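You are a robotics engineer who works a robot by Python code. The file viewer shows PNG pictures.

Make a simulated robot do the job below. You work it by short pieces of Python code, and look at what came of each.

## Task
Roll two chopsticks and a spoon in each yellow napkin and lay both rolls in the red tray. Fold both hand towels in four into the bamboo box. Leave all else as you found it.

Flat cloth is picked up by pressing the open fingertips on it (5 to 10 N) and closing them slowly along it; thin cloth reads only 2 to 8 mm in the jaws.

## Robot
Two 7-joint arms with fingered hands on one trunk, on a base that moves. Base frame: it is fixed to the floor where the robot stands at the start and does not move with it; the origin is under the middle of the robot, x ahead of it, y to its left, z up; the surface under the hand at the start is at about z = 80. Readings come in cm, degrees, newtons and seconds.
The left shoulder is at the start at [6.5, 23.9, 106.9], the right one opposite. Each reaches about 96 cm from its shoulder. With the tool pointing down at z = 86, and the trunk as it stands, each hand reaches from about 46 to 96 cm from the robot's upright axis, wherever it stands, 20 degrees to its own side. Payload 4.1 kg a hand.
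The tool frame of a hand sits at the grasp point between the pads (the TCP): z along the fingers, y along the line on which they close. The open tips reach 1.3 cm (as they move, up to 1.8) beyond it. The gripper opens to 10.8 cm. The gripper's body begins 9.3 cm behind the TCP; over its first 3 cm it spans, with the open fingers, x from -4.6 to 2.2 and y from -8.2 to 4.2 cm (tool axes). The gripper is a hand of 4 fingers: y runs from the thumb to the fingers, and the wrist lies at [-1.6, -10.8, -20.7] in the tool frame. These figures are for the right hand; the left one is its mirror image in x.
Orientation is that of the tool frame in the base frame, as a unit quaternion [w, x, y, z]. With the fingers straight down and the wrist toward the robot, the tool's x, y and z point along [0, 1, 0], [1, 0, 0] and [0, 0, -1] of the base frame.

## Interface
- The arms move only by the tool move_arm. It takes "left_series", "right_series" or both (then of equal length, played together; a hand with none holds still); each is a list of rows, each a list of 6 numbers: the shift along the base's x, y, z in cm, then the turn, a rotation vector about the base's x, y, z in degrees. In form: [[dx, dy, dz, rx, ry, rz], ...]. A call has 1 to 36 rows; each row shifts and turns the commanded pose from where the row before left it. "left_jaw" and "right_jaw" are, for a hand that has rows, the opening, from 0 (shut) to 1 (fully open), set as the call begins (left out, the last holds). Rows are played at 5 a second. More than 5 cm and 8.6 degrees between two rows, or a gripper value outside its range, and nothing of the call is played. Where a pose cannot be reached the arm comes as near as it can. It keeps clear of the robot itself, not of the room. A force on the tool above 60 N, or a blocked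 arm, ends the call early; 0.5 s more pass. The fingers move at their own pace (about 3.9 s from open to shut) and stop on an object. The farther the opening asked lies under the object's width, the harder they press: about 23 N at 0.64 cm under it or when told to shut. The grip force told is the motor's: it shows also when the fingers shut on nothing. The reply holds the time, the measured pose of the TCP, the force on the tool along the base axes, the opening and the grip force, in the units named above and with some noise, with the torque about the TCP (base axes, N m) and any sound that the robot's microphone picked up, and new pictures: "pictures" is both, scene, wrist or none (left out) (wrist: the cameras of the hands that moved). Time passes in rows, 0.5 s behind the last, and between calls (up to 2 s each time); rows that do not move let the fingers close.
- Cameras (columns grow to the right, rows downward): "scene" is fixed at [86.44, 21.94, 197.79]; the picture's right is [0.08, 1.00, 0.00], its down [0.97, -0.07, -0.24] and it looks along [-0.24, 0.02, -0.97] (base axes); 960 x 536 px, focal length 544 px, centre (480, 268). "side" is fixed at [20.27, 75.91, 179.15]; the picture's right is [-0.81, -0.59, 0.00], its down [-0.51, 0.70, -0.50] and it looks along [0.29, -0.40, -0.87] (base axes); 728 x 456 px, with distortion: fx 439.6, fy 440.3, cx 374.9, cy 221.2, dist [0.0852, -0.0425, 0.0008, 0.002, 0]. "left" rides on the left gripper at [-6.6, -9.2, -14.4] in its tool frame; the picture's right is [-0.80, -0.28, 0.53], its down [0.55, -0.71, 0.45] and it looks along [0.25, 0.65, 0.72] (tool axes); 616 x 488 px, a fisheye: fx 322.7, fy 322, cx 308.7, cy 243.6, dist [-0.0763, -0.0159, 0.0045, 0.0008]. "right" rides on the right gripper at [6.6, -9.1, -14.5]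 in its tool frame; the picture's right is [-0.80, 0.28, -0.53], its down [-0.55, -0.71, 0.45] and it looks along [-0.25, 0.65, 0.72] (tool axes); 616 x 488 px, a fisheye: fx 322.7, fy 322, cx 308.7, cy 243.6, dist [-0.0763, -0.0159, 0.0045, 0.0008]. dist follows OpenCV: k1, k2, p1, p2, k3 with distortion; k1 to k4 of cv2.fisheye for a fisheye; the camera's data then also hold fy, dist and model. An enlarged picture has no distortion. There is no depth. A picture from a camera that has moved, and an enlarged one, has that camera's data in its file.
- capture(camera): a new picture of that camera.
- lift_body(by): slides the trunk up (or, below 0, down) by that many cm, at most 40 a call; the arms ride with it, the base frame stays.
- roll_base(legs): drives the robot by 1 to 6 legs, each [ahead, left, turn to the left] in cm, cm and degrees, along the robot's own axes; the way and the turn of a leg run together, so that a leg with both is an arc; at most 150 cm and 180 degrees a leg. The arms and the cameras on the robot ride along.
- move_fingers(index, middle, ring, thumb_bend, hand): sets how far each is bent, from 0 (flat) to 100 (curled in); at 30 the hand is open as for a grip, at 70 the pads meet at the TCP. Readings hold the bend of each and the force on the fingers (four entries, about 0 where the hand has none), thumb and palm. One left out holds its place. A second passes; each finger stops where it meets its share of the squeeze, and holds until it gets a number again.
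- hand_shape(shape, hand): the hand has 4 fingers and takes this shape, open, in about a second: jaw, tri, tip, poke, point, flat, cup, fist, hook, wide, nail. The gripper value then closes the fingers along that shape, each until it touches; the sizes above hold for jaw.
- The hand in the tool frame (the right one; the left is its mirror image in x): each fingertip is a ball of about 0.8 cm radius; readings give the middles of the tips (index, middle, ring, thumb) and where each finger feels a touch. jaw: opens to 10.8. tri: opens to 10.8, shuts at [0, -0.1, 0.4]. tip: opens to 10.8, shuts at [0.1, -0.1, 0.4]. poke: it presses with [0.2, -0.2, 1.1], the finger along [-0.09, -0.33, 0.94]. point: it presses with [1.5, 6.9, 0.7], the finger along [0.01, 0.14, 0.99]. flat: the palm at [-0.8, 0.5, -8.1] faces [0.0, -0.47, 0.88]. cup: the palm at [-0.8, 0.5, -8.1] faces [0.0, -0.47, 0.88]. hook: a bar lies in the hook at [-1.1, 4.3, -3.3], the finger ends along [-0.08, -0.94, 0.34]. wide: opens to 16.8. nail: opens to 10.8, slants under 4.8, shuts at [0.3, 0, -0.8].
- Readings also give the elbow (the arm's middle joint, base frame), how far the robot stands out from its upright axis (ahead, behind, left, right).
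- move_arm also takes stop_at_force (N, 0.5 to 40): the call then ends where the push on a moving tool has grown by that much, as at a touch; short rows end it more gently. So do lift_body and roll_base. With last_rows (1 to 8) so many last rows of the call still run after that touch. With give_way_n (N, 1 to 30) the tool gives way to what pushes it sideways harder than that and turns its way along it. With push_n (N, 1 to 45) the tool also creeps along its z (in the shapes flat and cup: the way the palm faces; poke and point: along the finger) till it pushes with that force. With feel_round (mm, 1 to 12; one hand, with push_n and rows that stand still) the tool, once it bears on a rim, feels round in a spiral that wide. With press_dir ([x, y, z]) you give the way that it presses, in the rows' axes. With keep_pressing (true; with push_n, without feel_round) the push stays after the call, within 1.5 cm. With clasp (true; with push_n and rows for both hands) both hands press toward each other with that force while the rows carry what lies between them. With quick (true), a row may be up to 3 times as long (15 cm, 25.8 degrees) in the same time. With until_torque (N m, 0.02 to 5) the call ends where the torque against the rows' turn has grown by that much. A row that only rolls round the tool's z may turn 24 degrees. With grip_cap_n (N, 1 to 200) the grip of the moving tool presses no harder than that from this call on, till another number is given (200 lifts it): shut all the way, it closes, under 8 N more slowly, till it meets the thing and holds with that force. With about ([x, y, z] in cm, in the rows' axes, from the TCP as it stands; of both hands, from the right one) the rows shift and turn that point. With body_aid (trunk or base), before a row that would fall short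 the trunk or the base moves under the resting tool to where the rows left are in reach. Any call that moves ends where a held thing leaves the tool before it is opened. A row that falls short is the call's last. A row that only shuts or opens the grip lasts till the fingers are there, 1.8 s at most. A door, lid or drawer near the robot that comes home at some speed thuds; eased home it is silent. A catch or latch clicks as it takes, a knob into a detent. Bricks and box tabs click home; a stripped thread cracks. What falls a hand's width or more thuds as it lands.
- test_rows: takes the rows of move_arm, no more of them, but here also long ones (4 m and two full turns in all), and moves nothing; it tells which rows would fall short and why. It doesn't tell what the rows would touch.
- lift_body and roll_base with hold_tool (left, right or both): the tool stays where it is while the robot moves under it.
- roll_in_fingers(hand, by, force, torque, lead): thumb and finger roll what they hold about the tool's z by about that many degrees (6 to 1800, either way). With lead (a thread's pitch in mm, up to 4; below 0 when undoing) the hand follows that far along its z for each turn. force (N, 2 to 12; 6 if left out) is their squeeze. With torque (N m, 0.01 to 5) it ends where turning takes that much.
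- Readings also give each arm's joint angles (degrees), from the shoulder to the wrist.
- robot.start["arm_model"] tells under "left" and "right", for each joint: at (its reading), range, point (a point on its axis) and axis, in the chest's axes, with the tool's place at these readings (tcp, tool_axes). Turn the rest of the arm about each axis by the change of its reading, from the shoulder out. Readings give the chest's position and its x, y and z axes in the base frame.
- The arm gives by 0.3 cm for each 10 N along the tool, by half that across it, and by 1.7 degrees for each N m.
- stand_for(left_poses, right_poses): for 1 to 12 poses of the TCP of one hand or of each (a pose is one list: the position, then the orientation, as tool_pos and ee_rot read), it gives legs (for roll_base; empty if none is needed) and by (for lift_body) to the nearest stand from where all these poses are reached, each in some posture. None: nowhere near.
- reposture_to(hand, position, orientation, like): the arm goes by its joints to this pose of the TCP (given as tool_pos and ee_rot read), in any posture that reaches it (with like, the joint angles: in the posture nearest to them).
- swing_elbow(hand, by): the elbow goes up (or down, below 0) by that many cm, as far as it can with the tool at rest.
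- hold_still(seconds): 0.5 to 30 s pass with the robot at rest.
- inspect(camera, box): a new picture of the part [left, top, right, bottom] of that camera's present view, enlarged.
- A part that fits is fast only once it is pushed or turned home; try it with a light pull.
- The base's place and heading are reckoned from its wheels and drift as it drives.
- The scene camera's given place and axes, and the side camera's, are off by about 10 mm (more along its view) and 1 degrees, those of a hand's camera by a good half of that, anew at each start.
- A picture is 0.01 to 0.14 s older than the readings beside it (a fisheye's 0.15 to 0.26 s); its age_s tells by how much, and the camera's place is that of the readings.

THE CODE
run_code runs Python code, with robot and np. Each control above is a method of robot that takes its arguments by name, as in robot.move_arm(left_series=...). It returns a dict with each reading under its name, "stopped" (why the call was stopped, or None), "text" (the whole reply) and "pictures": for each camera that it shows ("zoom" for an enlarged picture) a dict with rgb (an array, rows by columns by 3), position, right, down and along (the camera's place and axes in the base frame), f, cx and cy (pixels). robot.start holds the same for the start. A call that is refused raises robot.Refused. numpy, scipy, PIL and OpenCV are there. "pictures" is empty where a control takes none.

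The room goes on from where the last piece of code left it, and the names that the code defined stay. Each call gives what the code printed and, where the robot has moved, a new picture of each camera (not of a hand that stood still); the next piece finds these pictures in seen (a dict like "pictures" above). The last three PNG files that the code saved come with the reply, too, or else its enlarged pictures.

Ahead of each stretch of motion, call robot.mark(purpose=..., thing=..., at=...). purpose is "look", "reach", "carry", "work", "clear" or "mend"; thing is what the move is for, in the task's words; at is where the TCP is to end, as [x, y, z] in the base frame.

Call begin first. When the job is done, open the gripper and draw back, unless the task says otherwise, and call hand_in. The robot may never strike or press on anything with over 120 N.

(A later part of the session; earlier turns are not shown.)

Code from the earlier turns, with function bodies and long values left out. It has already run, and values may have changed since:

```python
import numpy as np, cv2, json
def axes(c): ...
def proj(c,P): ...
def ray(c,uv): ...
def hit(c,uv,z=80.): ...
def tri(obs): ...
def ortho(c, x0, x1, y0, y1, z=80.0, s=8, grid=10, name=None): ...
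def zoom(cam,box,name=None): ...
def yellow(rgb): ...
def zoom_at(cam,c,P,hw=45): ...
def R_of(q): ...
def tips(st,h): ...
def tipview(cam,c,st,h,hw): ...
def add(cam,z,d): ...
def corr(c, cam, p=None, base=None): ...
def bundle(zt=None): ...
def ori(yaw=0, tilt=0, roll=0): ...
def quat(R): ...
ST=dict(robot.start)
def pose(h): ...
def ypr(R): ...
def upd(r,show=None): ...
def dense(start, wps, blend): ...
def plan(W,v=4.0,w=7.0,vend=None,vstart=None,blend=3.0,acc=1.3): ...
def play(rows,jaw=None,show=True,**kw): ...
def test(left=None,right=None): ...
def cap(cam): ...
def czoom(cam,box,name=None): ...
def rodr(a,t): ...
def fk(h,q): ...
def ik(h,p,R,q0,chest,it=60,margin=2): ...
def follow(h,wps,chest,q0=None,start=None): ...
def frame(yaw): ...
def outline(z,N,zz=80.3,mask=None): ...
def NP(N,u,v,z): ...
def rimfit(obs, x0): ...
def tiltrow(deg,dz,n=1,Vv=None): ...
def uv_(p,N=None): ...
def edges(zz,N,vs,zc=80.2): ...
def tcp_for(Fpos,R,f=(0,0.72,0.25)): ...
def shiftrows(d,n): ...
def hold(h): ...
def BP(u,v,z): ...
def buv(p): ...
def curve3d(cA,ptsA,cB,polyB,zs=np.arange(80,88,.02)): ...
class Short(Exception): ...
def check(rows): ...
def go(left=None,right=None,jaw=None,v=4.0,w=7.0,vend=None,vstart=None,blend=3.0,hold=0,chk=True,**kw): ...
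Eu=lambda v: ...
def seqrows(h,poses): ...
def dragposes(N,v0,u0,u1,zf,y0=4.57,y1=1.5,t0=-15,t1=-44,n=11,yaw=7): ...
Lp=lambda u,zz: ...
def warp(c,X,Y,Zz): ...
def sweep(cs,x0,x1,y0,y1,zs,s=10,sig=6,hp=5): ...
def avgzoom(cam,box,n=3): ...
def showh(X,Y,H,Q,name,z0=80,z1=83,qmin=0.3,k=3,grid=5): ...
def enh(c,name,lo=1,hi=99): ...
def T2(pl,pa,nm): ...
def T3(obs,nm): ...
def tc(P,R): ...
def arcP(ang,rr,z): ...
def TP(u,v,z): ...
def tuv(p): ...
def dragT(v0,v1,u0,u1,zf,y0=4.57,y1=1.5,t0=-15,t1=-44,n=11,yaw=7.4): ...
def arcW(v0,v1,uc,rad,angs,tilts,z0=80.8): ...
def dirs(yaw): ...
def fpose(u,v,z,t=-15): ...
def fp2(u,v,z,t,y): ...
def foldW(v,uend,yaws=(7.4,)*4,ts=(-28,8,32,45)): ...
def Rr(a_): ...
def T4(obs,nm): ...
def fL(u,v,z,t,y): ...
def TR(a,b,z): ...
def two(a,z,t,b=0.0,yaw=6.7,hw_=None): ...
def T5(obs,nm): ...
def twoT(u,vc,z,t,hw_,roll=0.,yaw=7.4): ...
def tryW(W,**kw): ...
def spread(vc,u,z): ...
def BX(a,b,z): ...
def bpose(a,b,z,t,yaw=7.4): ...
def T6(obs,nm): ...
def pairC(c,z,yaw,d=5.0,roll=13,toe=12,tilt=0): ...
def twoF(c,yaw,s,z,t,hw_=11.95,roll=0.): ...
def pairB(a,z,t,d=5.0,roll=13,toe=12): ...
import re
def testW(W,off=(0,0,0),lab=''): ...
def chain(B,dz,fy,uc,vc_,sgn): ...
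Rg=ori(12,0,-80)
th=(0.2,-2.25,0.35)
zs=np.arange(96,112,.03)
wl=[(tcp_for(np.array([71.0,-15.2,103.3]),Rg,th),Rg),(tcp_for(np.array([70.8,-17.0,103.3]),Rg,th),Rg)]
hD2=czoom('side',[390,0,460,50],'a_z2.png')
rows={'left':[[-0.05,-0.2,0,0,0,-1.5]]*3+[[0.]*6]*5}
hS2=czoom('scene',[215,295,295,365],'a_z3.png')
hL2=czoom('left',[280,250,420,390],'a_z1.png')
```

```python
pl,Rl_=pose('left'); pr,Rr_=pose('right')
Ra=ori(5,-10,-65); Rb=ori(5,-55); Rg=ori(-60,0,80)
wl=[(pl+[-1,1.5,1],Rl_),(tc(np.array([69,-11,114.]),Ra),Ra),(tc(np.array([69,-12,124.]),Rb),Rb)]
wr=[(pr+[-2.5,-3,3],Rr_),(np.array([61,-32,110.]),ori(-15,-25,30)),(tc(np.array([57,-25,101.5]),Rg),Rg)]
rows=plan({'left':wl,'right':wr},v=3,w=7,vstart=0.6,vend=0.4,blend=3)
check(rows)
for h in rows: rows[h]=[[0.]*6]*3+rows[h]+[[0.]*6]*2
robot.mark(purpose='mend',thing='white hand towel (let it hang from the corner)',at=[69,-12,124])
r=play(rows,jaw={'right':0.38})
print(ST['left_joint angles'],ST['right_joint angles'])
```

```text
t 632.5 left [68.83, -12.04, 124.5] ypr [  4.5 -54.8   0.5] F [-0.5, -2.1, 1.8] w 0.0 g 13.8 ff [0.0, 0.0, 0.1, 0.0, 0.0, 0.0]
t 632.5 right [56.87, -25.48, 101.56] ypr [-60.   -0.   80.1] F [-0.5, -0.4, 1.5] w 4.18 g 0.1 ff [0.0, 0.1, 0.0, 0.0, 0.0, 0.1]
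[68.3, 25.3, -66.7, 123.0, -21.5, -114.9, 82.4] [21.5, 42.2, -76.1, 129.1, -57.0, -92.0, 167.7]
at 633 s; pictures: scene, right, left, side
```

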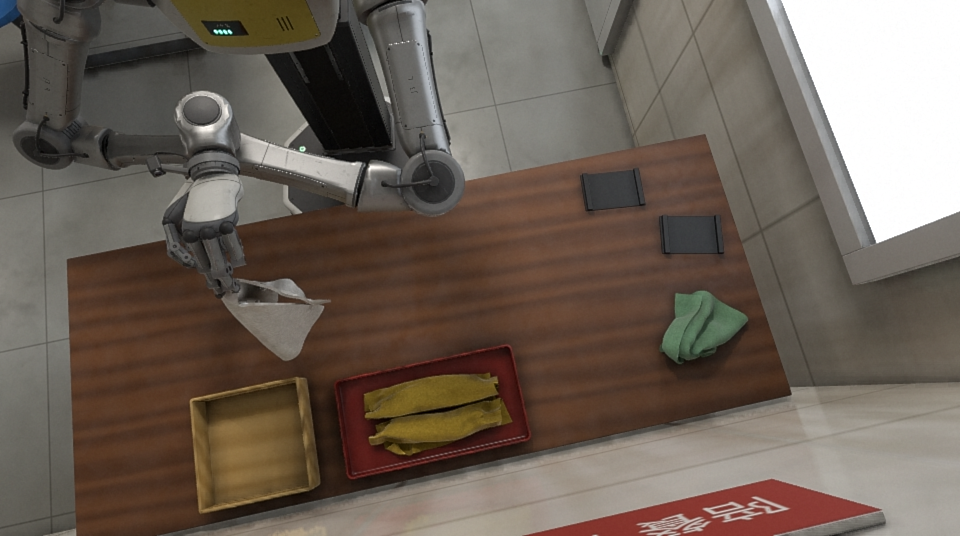

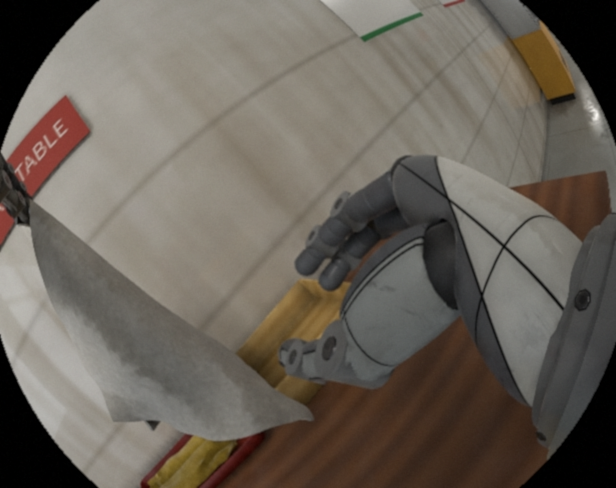

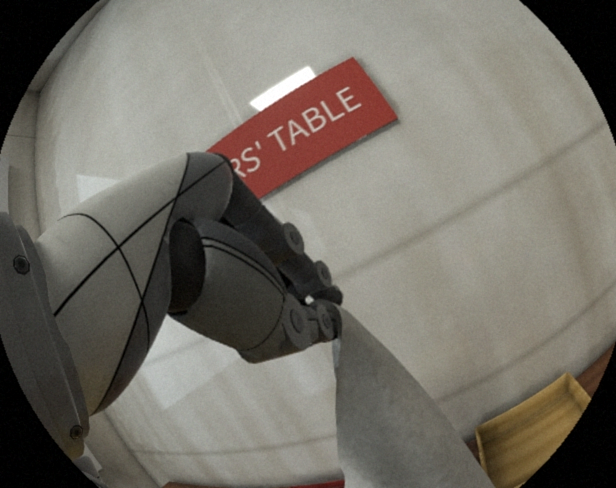

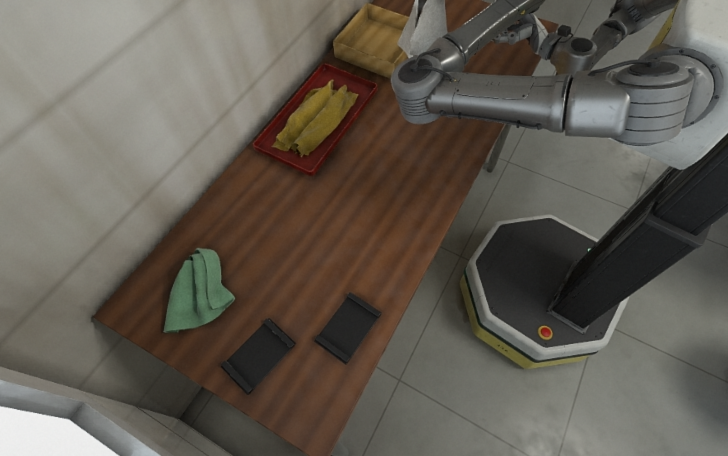

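```python
hS=czoom('scene',[200,260,350,370],'a_z1.png')
hR=czoom('right',[60,300,240,480],'a_z2.png')
hD=czoom('side',[385,0,465,70],'a_z3.png')
```

```text
at 635 s; pictures: a_z1.png, a_z2.png, a_z3.png
```

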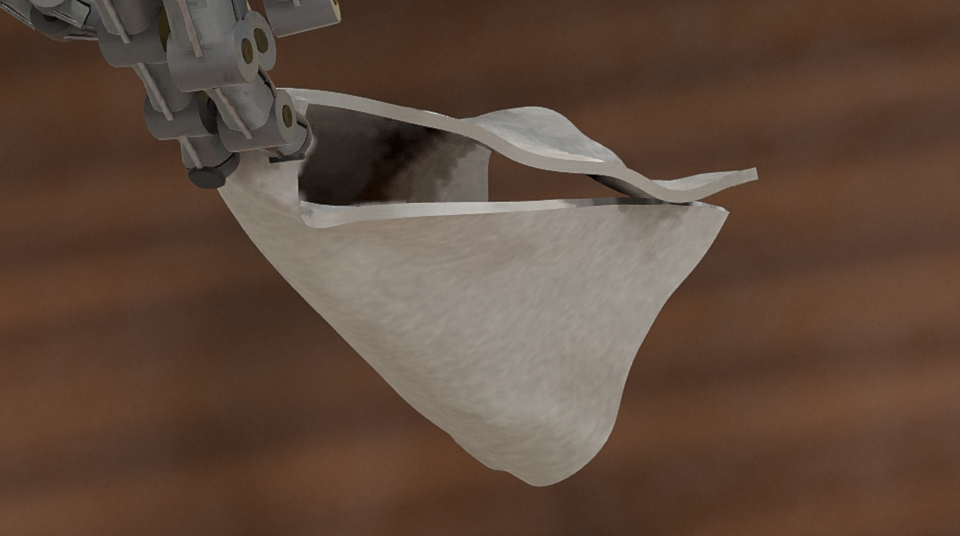

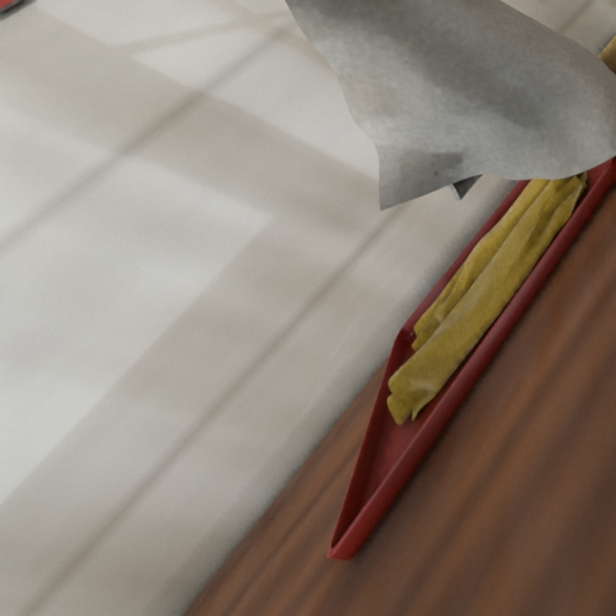

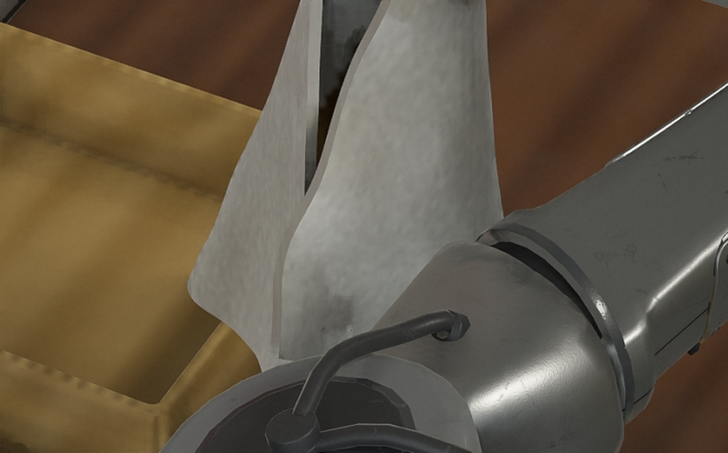

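```python
Rb=ori(15,-5,-45)
wl=[(tc(np.array([69,-14,123.5]),Rb),Rb)]
robot.mark(purpose='mend',thing='white hand towel (let it hang open)',at=[69,-14,123.5])
r=go(left=wl,v=2,w=5,hold=3)
print(ST['left_joint angles'],ST['left_elbow'])
hS=czoom('scene',[190,250,350,370],'a_z1.png')
hR=czoom('right',[40,250,260,470],'a_z2.png')
```

```text
t 638.8 left [69.28, -13.46, 123.87] ypr [ 15.3  -5.1 -45. ] F [1.4, -3.3, 1.2] w 0.0 g 14.4 ff [0.0, 0.0, 0.1, 0.0, 0.1, 0.0]
[55.7, 13.9, -23.8, 126.0, 22.3, -110.3, 95.0] [48.9, 13.0, 107.4]
at 640 s; pictures: scene, left, side, a_z1.png, a_z2.png
```

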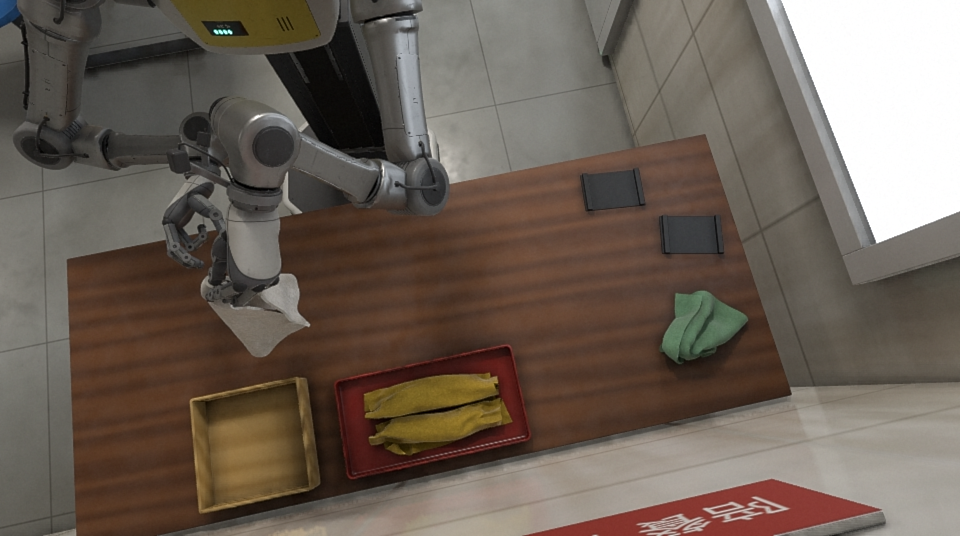

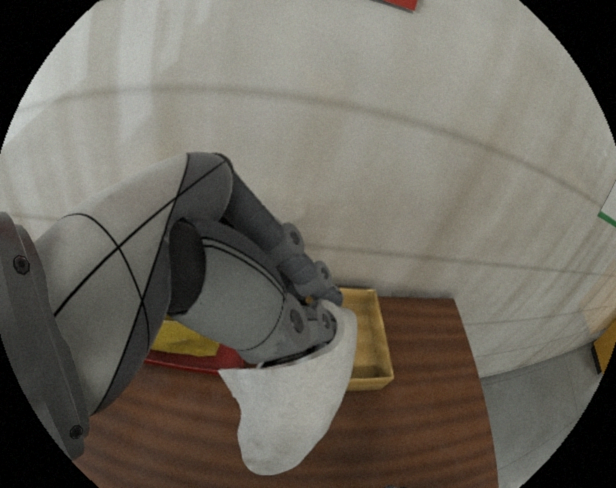

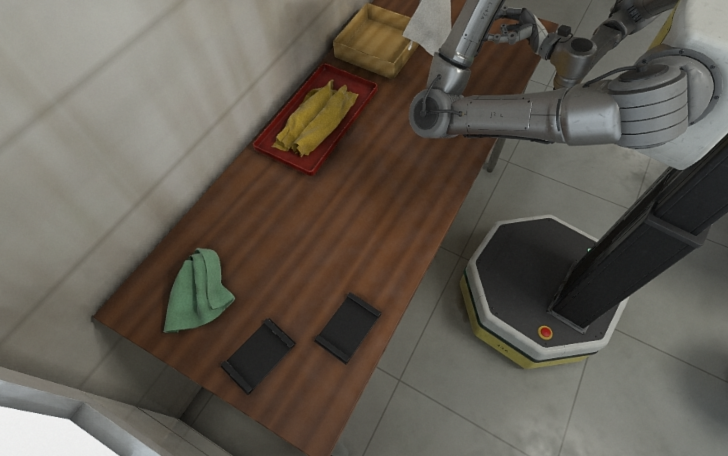

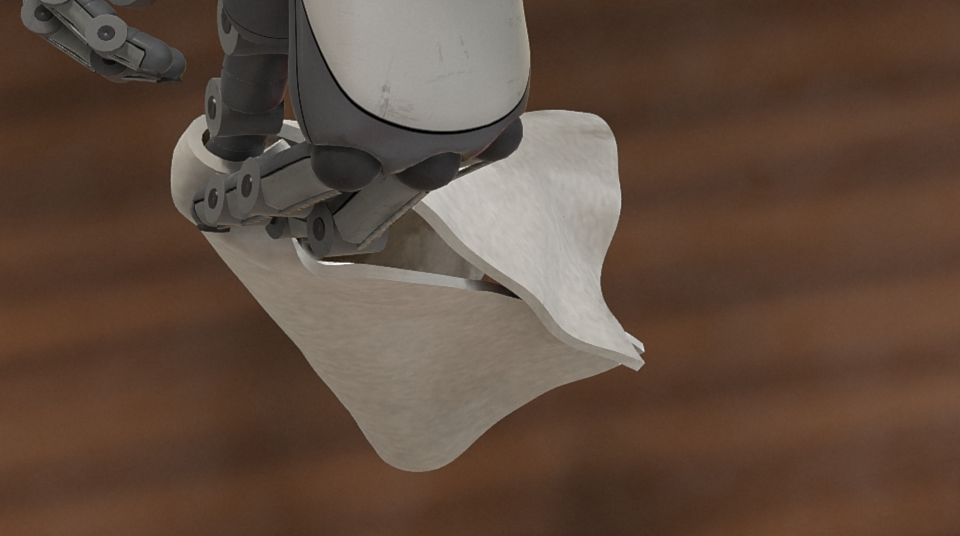

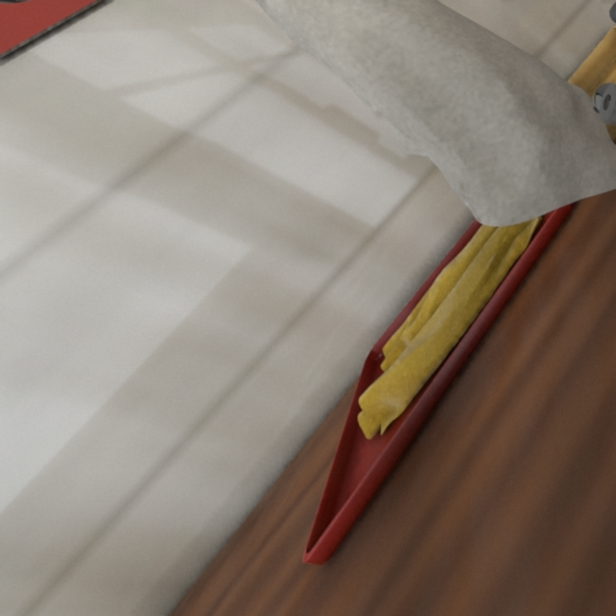

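```python
for P_,o in(((69,-8,123.5),(0,-45,40)),((69,-8,123.5),(0,-60,40)),((71,-4,123.5),(0,-55,40)),((71,-8,123.5),(-10,-55,45))):
    Rb=ori(*o); wl=[(tc(np.array(P_),Rb),Rb)]
    rows=plan({'left':wl},v=2,w=6)
    try: check(rows); print(P_,o,'ok')
    except Short as e: print(P_,o,str(e)[:200])
    follow('left',wl,np.array(ST['chest position']))
```

```text
(69, -8, 123.5) (0, -45, 40) ok
   left [ 69.04040083  -8.21764978 124.02057309] [  0. -45.  40.] err 0.0 [ 129.   22. -121.  121.   61. -113.  133.] elbow [ 46.   3. 151.]
(69, -8, 123.5) (0, -60, 40) ok
   left [ 68.90428997  -8.21764978 124.0132915 ] [ -0. -60.  40.] err 0.0 [ 136.   10. -132.  121.   67. -113.  152.] elbow [ 43.  -4. 152.]
(71, -4, 123.5) (0, -55, 40) ok
   left [ 70.94939048  -4.21764978 124.01967995] [ -0. -55.  40.] err 0.0 [ 131.   20. -132.  123.   57. -113.  145.] elbow [ 46.   2. 152.]
(71, -8, 123.5) (-10, -55, 45) ok
   left [ 70.92371511  -8.23676406 124.00805846] [-10. -55.  45.] err 0.0 [ 131.   17. -131.  122.   53. -113.  142.] elbow [ 46.   1. 151.]
at 640 s; pictures: scene, side
```

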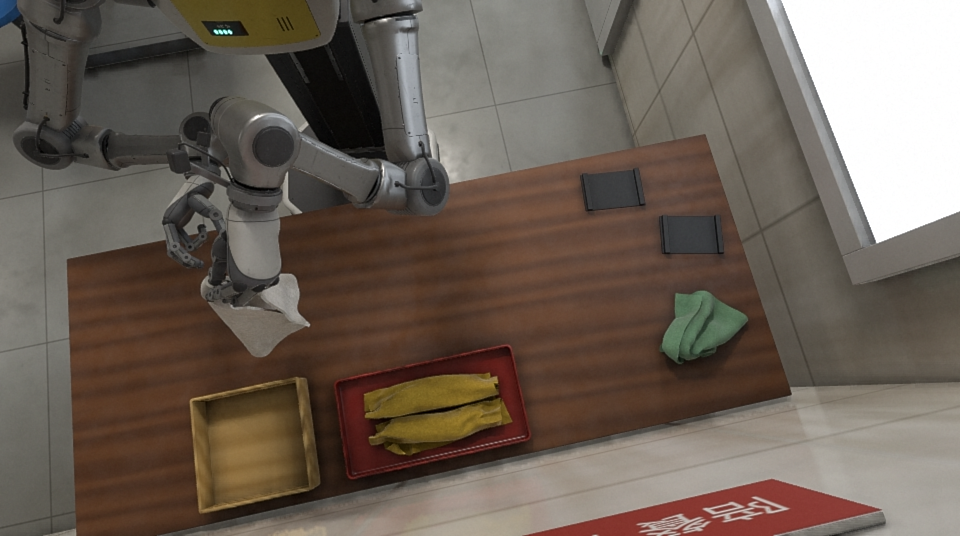

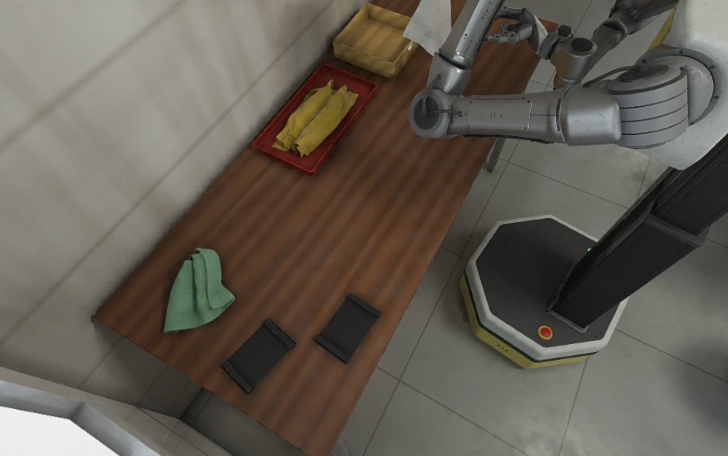

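```python
Rb=ori(0,-50,38); wl=[(tc(np.array([70,-7,123.5]),Rb),Rb)]
robot.mark(purpose='mend',thing='white hand towel (let it hang open)',at=[70,-7,123.5])
r=go(left=wl,v=2,w=6,hold=3)
print(ST['left_joint angles'],ST['left_elbow'])
hS=czoom('scene',[210,240,390,375],'a_z1.png')
hR=czoom('right',[20,230,260,470],'a_z2.png')
```

```text
t 643.9 left [69.97, -7.26, 124.03] ypr [  0.3 -49.7  37.7] F [-1.2, -0.8, 3.8] w 0.0 g 14.5 ff [0.0, 0.1, 0.0, 0.1, 0.1, 0.0]
[128.2, 22.7, -122.8, 122.3, 56.9, -115.6, 136.9] [46.81, 4.3, 150.8]
at 646 s; pictures: scene, left, side, a_z1.png, a_z2.png
```

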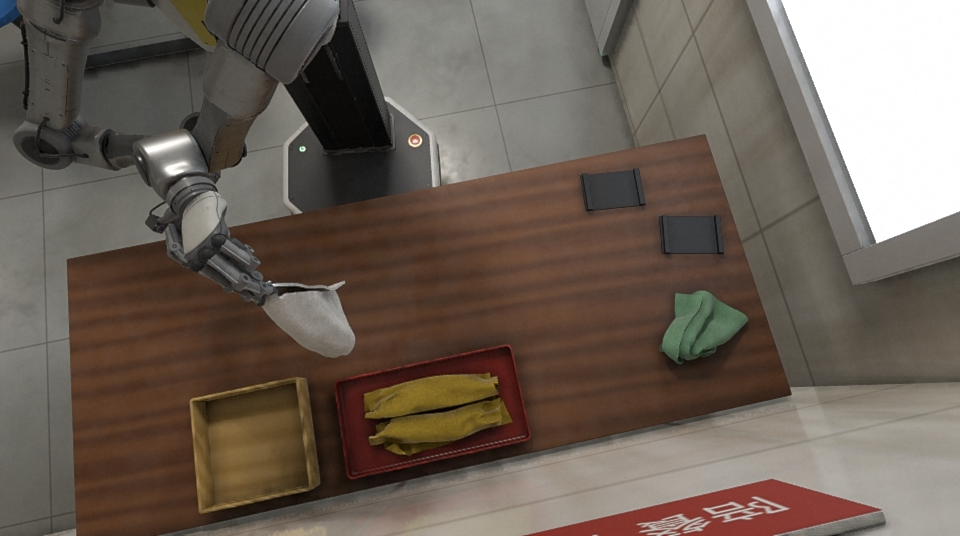

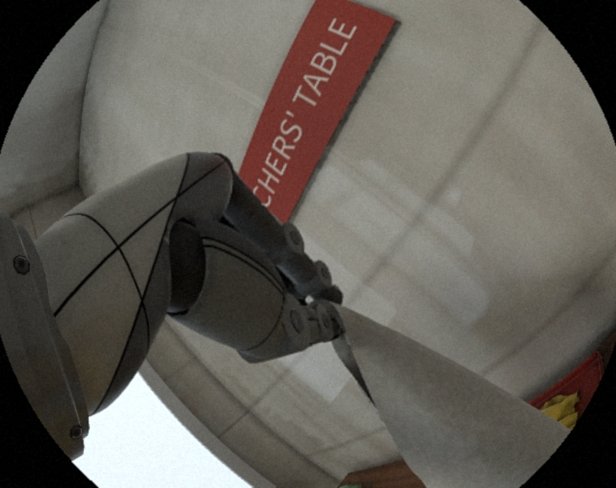

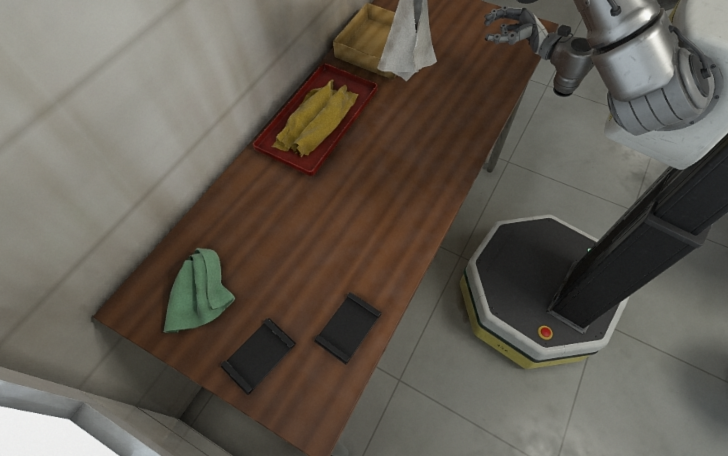

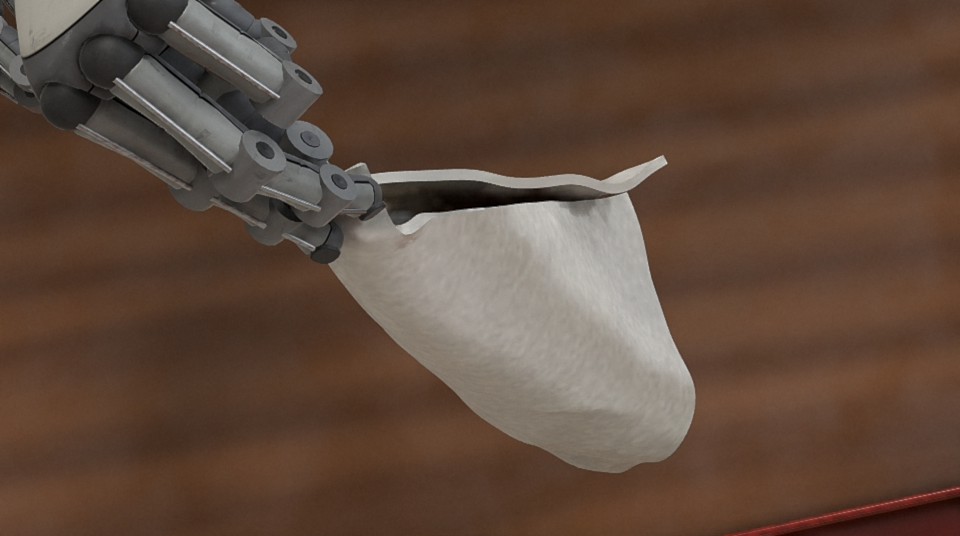

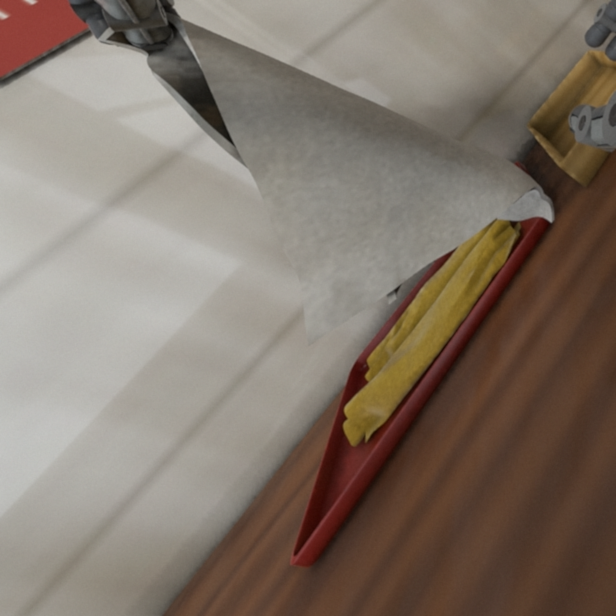

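```python
hD=czoom('side',[365,0,465,90],'a_z3.png')
chest=np.array(ST['chest position'])
for D in(45,65):
  for t in(-50,-25,0):
    for P_ in((68,-15,123.5),(66,-3,123.5),(60,-8,123.5)):
        Rb=ori(D,t,38); wl=[(tc(np.array(P_),Rb),Rb)]
        tx=robot.test_rows(left_series=seqrows('left',wl))['text']; L=[l for l in tx.split('\n') if 'short' in l]
        print(D,t,P_,'OK' if not L else re.sub(r' hand would fall short| degrees;.*','',L[0]))
```

```text
45 -50 (68, -15, 123.5) left: row 1 (row 1: the arm would meet the robot's body; short by 5.5 cm and 30.0
45 -50 (66, -3, 123.5) left: row 1 (row 1: the arm would meet the robot's body; short by 2.8 cm and 22.0
45 -50 (60, -8, 123.5) left: row 1 (row 1: the arm would meet the robot's body; short by 6.5 cm and 29.0
45 -25 (68, -15, 123.5) left: row 1 (row 1: the arm would meet the robot's body; short by 3.1 cm and 20.0
45 -25 (66, -3, 123.5) OK
45 -25 (60, -8, 123.5) left: row 1 (row 1: the arm would meet the robot's body; short by 1.3 cm and 7.0
45 0 (68, -15, 123.5) left: row 1 (row 1: the arm would meet the robot's body; short by 0.6 cm and 5.0
45 0 (66, -3, 123.5) OK
45 0 (60, -8, 123.5) OK
65 -50 (68, -15, 123.5) left: row 1 (row 1: the arm would meet the robot's body; short by 6.0 cm and 49.0
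65 -50 (66, -3, 123.5) left: row 1 (row 1: the arm would meet the robot's body; short by 3.7 cm and 42.0
65 -50 (60, -8, 123.5) left: row 1 (row 1: the arm would meet the robot's body; short by 7.3 cm and 48.0
65 -25 (68, -15, 123.5) left: row 1 (row 1: the arm would meet the robot's body; short by 4.5 cm and 41.0
65 -25 (66, -3, 123.5) left: row 1 (row 1: the arm would meet the robot's body; short by 1.4 cm and 17.0
65 -25 (60, -8, 123.5) left: row 1 (row 1: the arm would meet the robot's body; short by 4.7 cm and 34.0
65 0 (68, -15, 123.5) left: row 1 (row 1: the arm would meet the robot's body; short by 2.3 cm and 25.0
65 0 (66, -3, 123.5) OK
65 0 (60, -8, 123.5) OK
at 648 s; pictures: scene, side, a_z3.png
```

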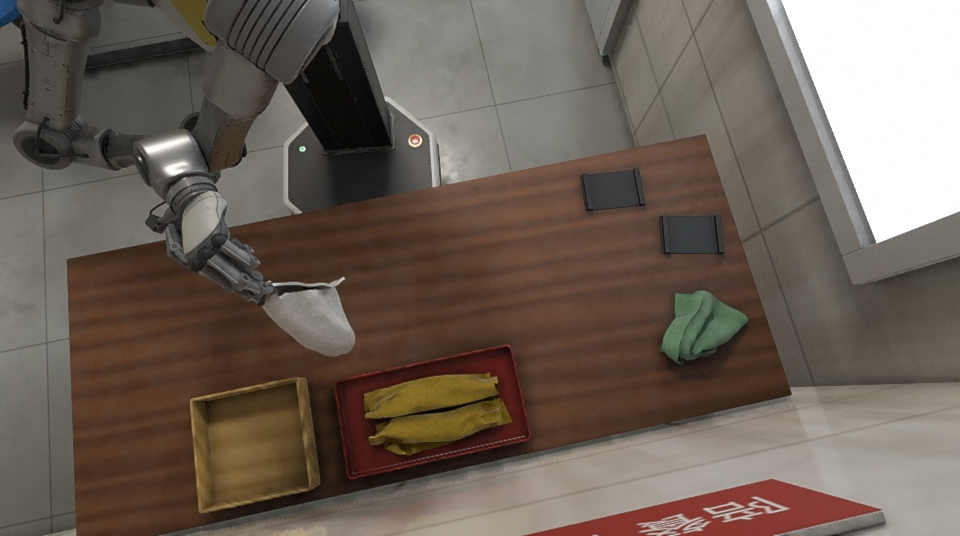

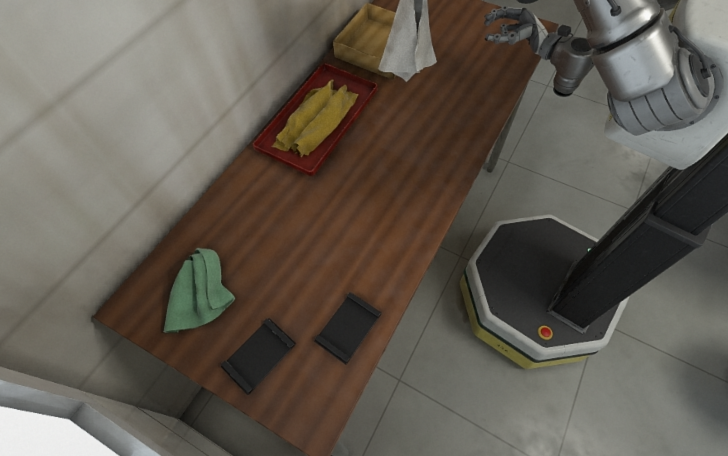

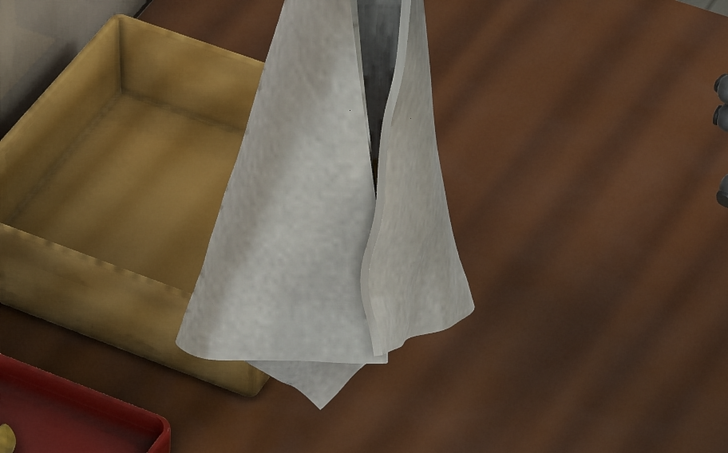

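```python
for P_,o in(((64,-7,123.5),(65,0,35)),((64,-10,123.5),(65,0,30)),((64,-10,122.5),(70,5,30))):
    Rb=ori(*o); wl=[(tc(np.array(P_),Rb),Rb)]*3
    Rg=ori(-62,0,80); G_=np.array(P_)+[-5,0,-22]
    wr=[pose('right'),(tc(G_-[7,1,0],Rg),Rg),(tc(G_,Rg),Rg)]
    testW(list(zip(wl,wr)),lab=str((P_,o)))
```

```text
((64, -7, 123.5), (65, 0, 35)) OK
((64, -10, 123.5), (65, 0, 30)) OK
((64, -10, 122.5), (70, 5, 30)) OK
at 648 s; pictures: scene, side
```

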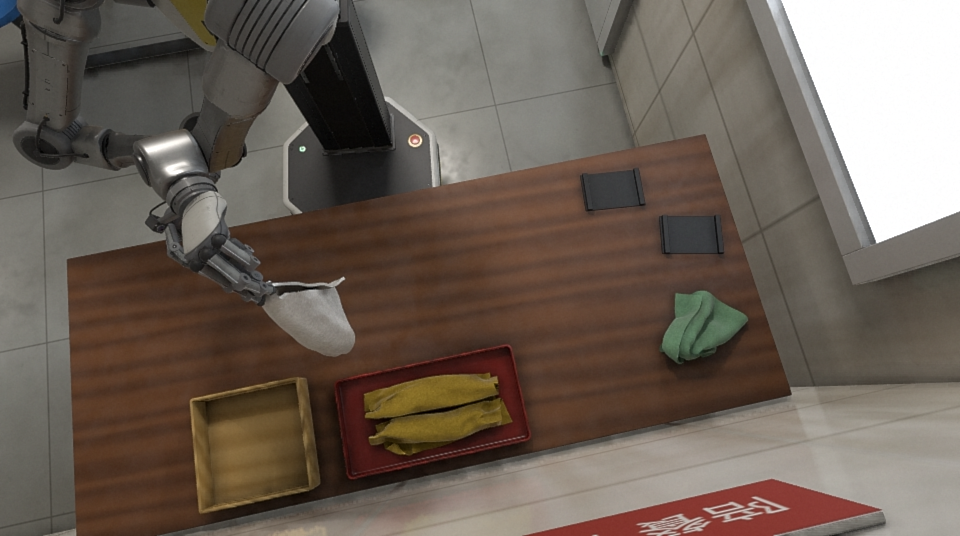

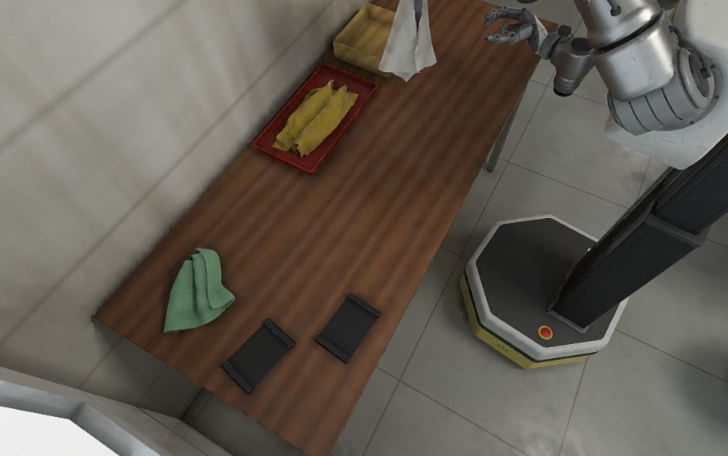

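```python
Rb=ori(68,2,32); wl=[(tc(np.array([65,-10,123.0]),Rb),Rb)]
robot.mark(purpose='mend',thing='white hand towel (turn its corner toward the right hand)',at=[65,-10,123])
r=go(left=wl,v=2,w=5.5,hold=4)
print(ST['left_joint angles'],ST['left_elbow'])
hS=czoom('scene',[200,225,380,360],'a_z1.png')
hR=czoom('right',[20,230,260,470],'a_z2.png')
hD=czoom('side',[385,0,485,90],'a_z3.png')
```

```text
t 652.4 left [65.34, -9.74, 123.33] ypr [67.6  2.  32.2] F [2.3, 1.4, -0.8] w 0.0 g 13.7 ff [0.1, 0.1, 0.1, 0.0, 0.0, 0.1]
[130.4, 13.6, -120.2, 68.1, 135.1, -114.1, 116.9] [45.5, -1.9, 150.2]
at 654 s; pictures: scene, left, side, a_z1.png, a_z2.png, a_z3.png
```

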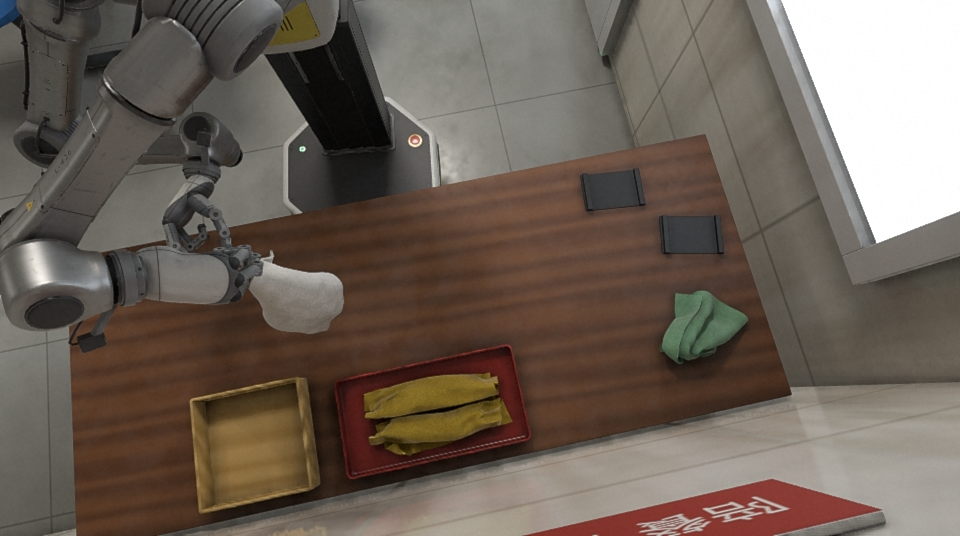

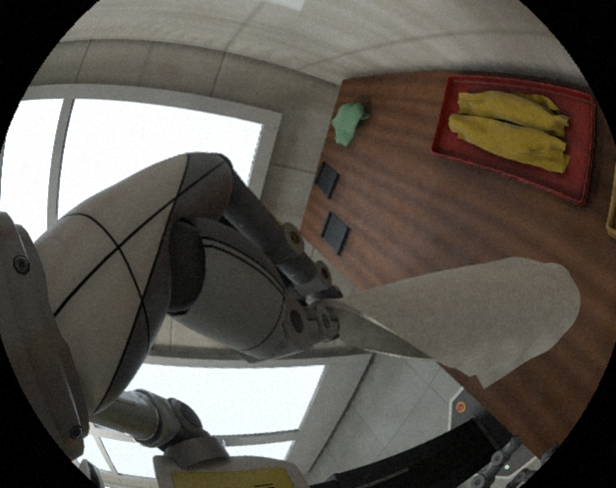

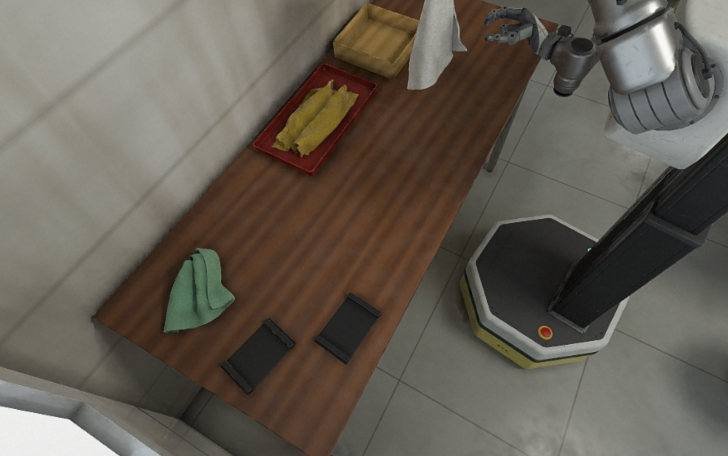

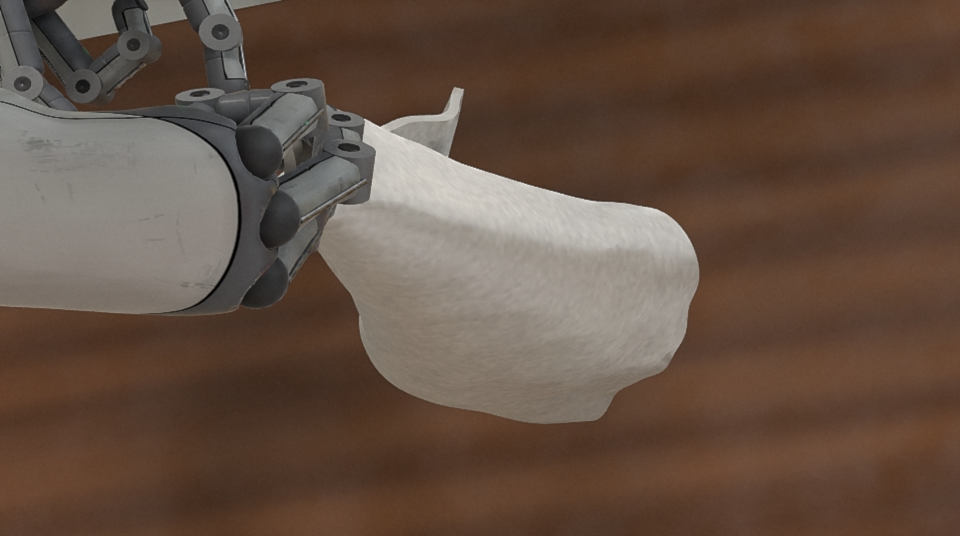

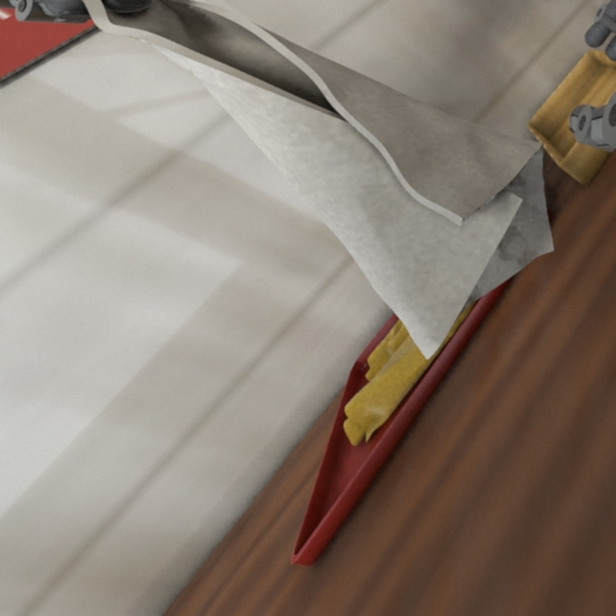

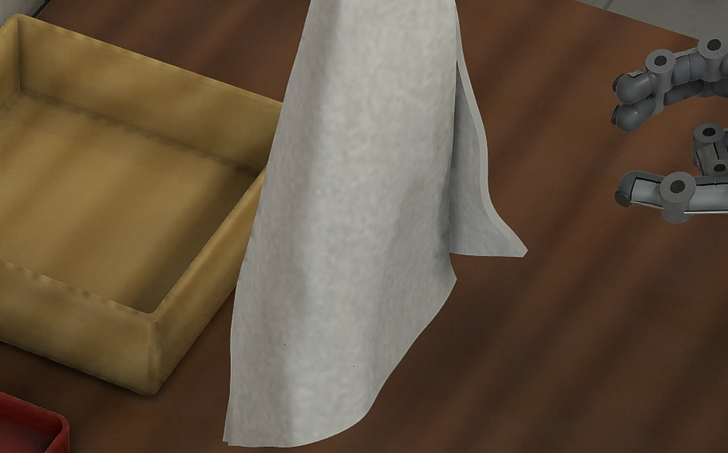

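```python
A=T3([(hR,(461,222)),(hD,(526,253)),(hS,(458,90))],'A')
B_=T3([(hR,(521,200)),(hD,(455,281))],'B')
zs=np.arange(90,120,.03)
print(curve3d(hD,[(515,235),(497,215),(486,190),(485,150),(478,105)],hR,[(461,220),(420,198),(398,172),(375,142),(340,110),(310,68),(270,35)],zs=zs).round(2))
print(curve3d(hD,[(505,256),(480,255),(455,253)],hR,[(463,220),(490,198),(515,175),(540,148)],zs=zs).round(2))
print(np.linalg.norm(A-hold('left')))
```

```text
A [ 57.01 -13.28 101.74] [1.02, 0.71, 1.48]
B [ 61.14 -15.36  97.47] [0.08, 0.08]
[[ 57.75 -14.04 102.72   0.43]
 [ 58.65 -13.45 103.86   0.39]
 [ 59.43 -13.34 105.03   0.52]
 [ 59.96 -13.56 106.92   0.5 ]
 [ 60.77 -13.64 108.99   0.46]]
[[ 58.04 -14.   101.34   0.64]
 [ 59.52 -14.3  100.5    0.24]
 [ 61.14 -14.81  99.51   0.13]]
22.929086738917917
at 654 s; pictures: none, as the robot has not moved
```

```python
Rg=ori(-72,0,80)
wr=[(tc(np.array([52.5,-22,102.2]),ori(-64,0,80)),ori(-64,0,80)),(tc(np.array([52.5,-14.2,102.6]),Rg),Rg)]
robot.mark(purpose='mend',thing='white hand towel (take the second corner)',at=[59.3,-13.9,102.7])
r=go(right=wr,v=2,vend=0.5,hold=2)
print(ST['right_joint angles'])
```

```text
t 656.2 right [52.26, -14.69, 102.76] ypr [-71.9  -0.1  79.8] F [-2.9, -2.6, 1.8] w 4.18 g 0.1 ff [0.0, 0.0, 0.0, 0.1, 0.1, 0.0]
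[10.1, 9.3, -70.4, 117.5, -75.9, -97.4, 146.9]
at 656 s; pictures: scene, right, side
```

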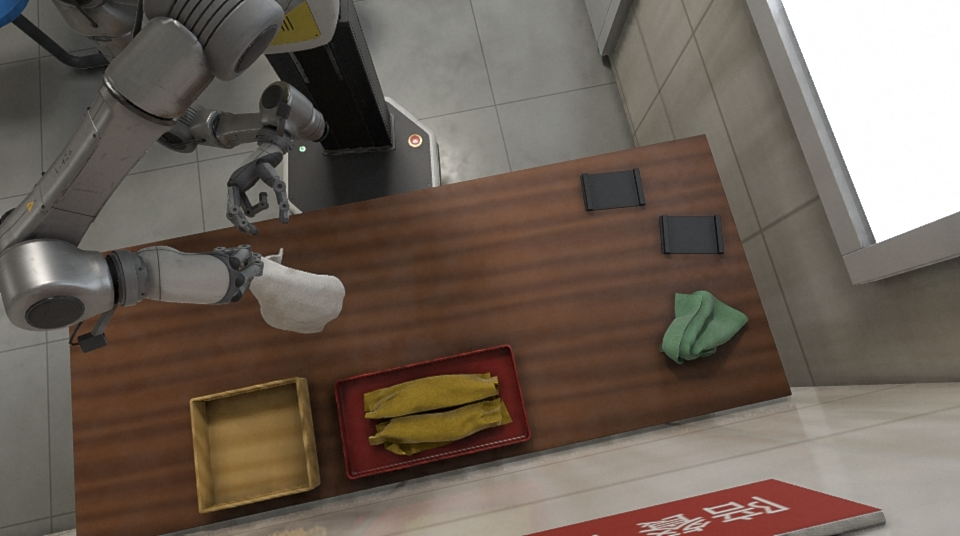

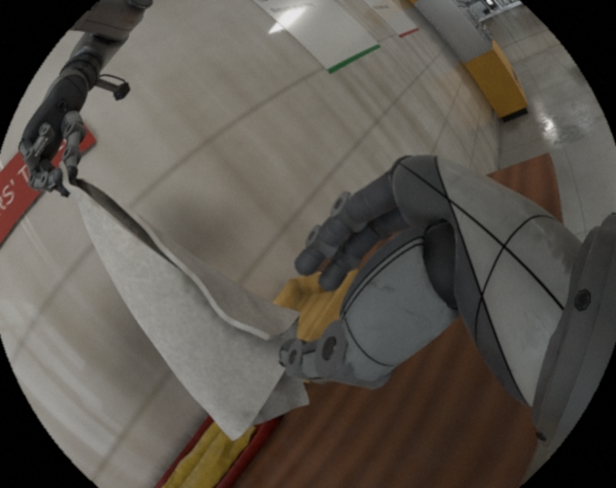

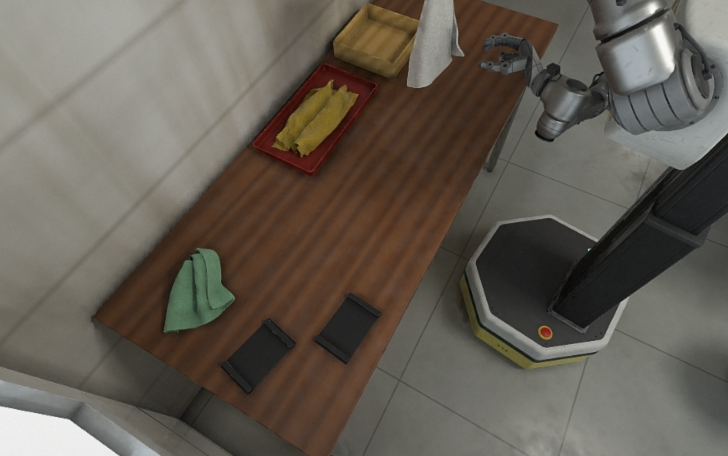

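```python
hS=czoom('scene',[230,225,320,295],'a_z1.png')
hR=czoom('right',[200,250,340,390],'a_z2.png')
hD=czoom('side',[435,10,505,70],'a_z3.png')
```

```text
at 656 s; pictures: a_z1.png, a_z2.png, a_z3.png
```

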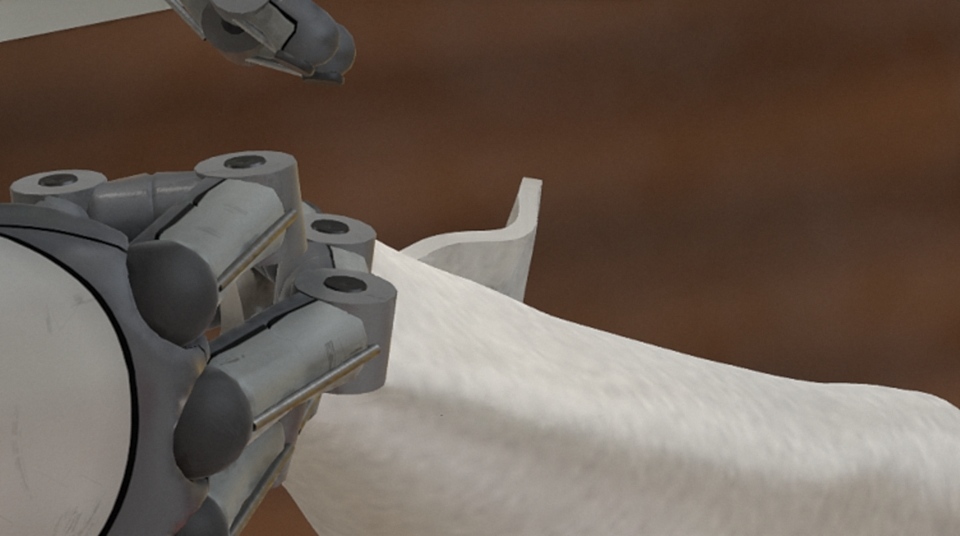

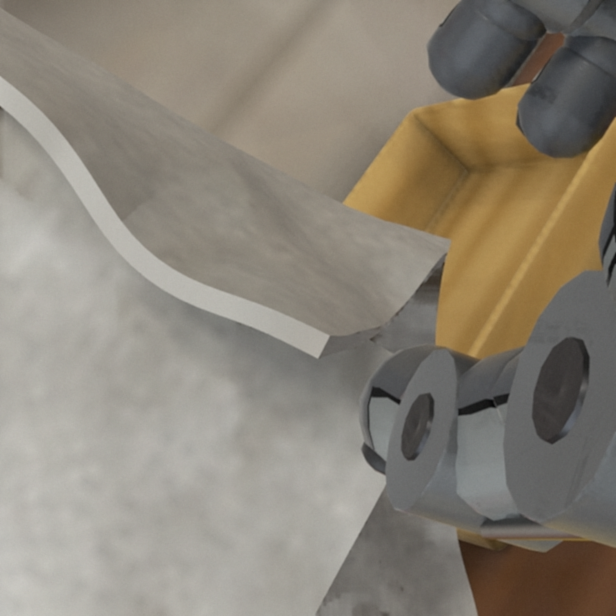

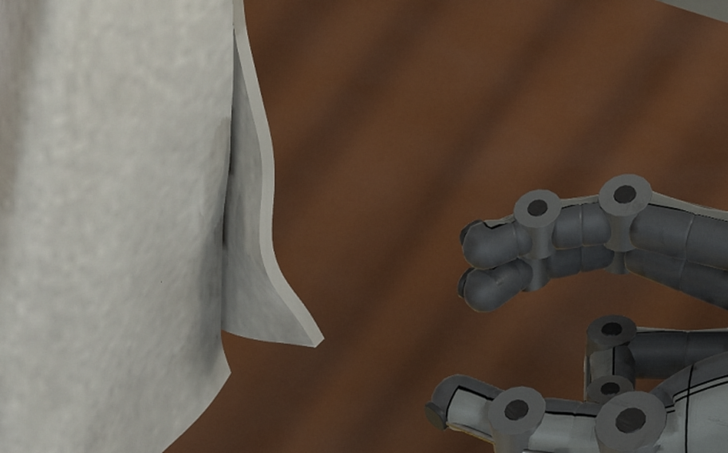

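```python
A=T3([(hR,(324,347)),(hD,(320,343)),(hS,(532,180))],'A')
print(curve3d(hR,[(270,322),(210,297),(160,275),(125,243),(95,200),(55,140)],hS,[(532,180),(528,205),(520,228),(490,238),(450,238),(410,252)],zs=zs).round(2))
print(curve3d(hD,[(290,343),(260,338),(228,330)],hR,[(324,347),(380,333),(410,300),(445,255)],zs=zs).round(2))
print(curve3d(hS,[(535,230),(530,270),(524,298)],hD,[(318,347),(290,343),(260,338),(228,330)],zs=zs).round(2))
print(tips(ST,'right').round(2))
```

```text
A [ 56.84 -12.4  101.54] [0.09, 0.05, 0.11]
[[ 58.24 -12.37 102.15   0.19]
 [ 58.62 -12.04 103.23   1.72]
 [ 58.85 -11.77 104.16   0.77]
 [ 59.15 -11.82 104.97   1.58]
 [ 59.53 -12.07 105.84   2.16]
 [ 59.95 -12.44 107.07   3.13]]
[[ 58.32 -13.52 100.05   7.98]
 [ 59.54 -13.75  99.51   6.34]
 [ 60.89 -14.03  99.     0.98]]
[[ 57.98 -12.42 100.98   0.35]
 [ 58.83 -12.71 100.5    0.36]
 [ 59.42 -12.98 100.14   0.33]]
[[ 53.66 -17.1  103.9 ]
 [ 53.44 -17.42 102.03]
 [ 46.03 -16.3  101.11]
 [ 51.52 -11.93 102.13]]
at 656 s; pictures: none, as the robot has not moved
```

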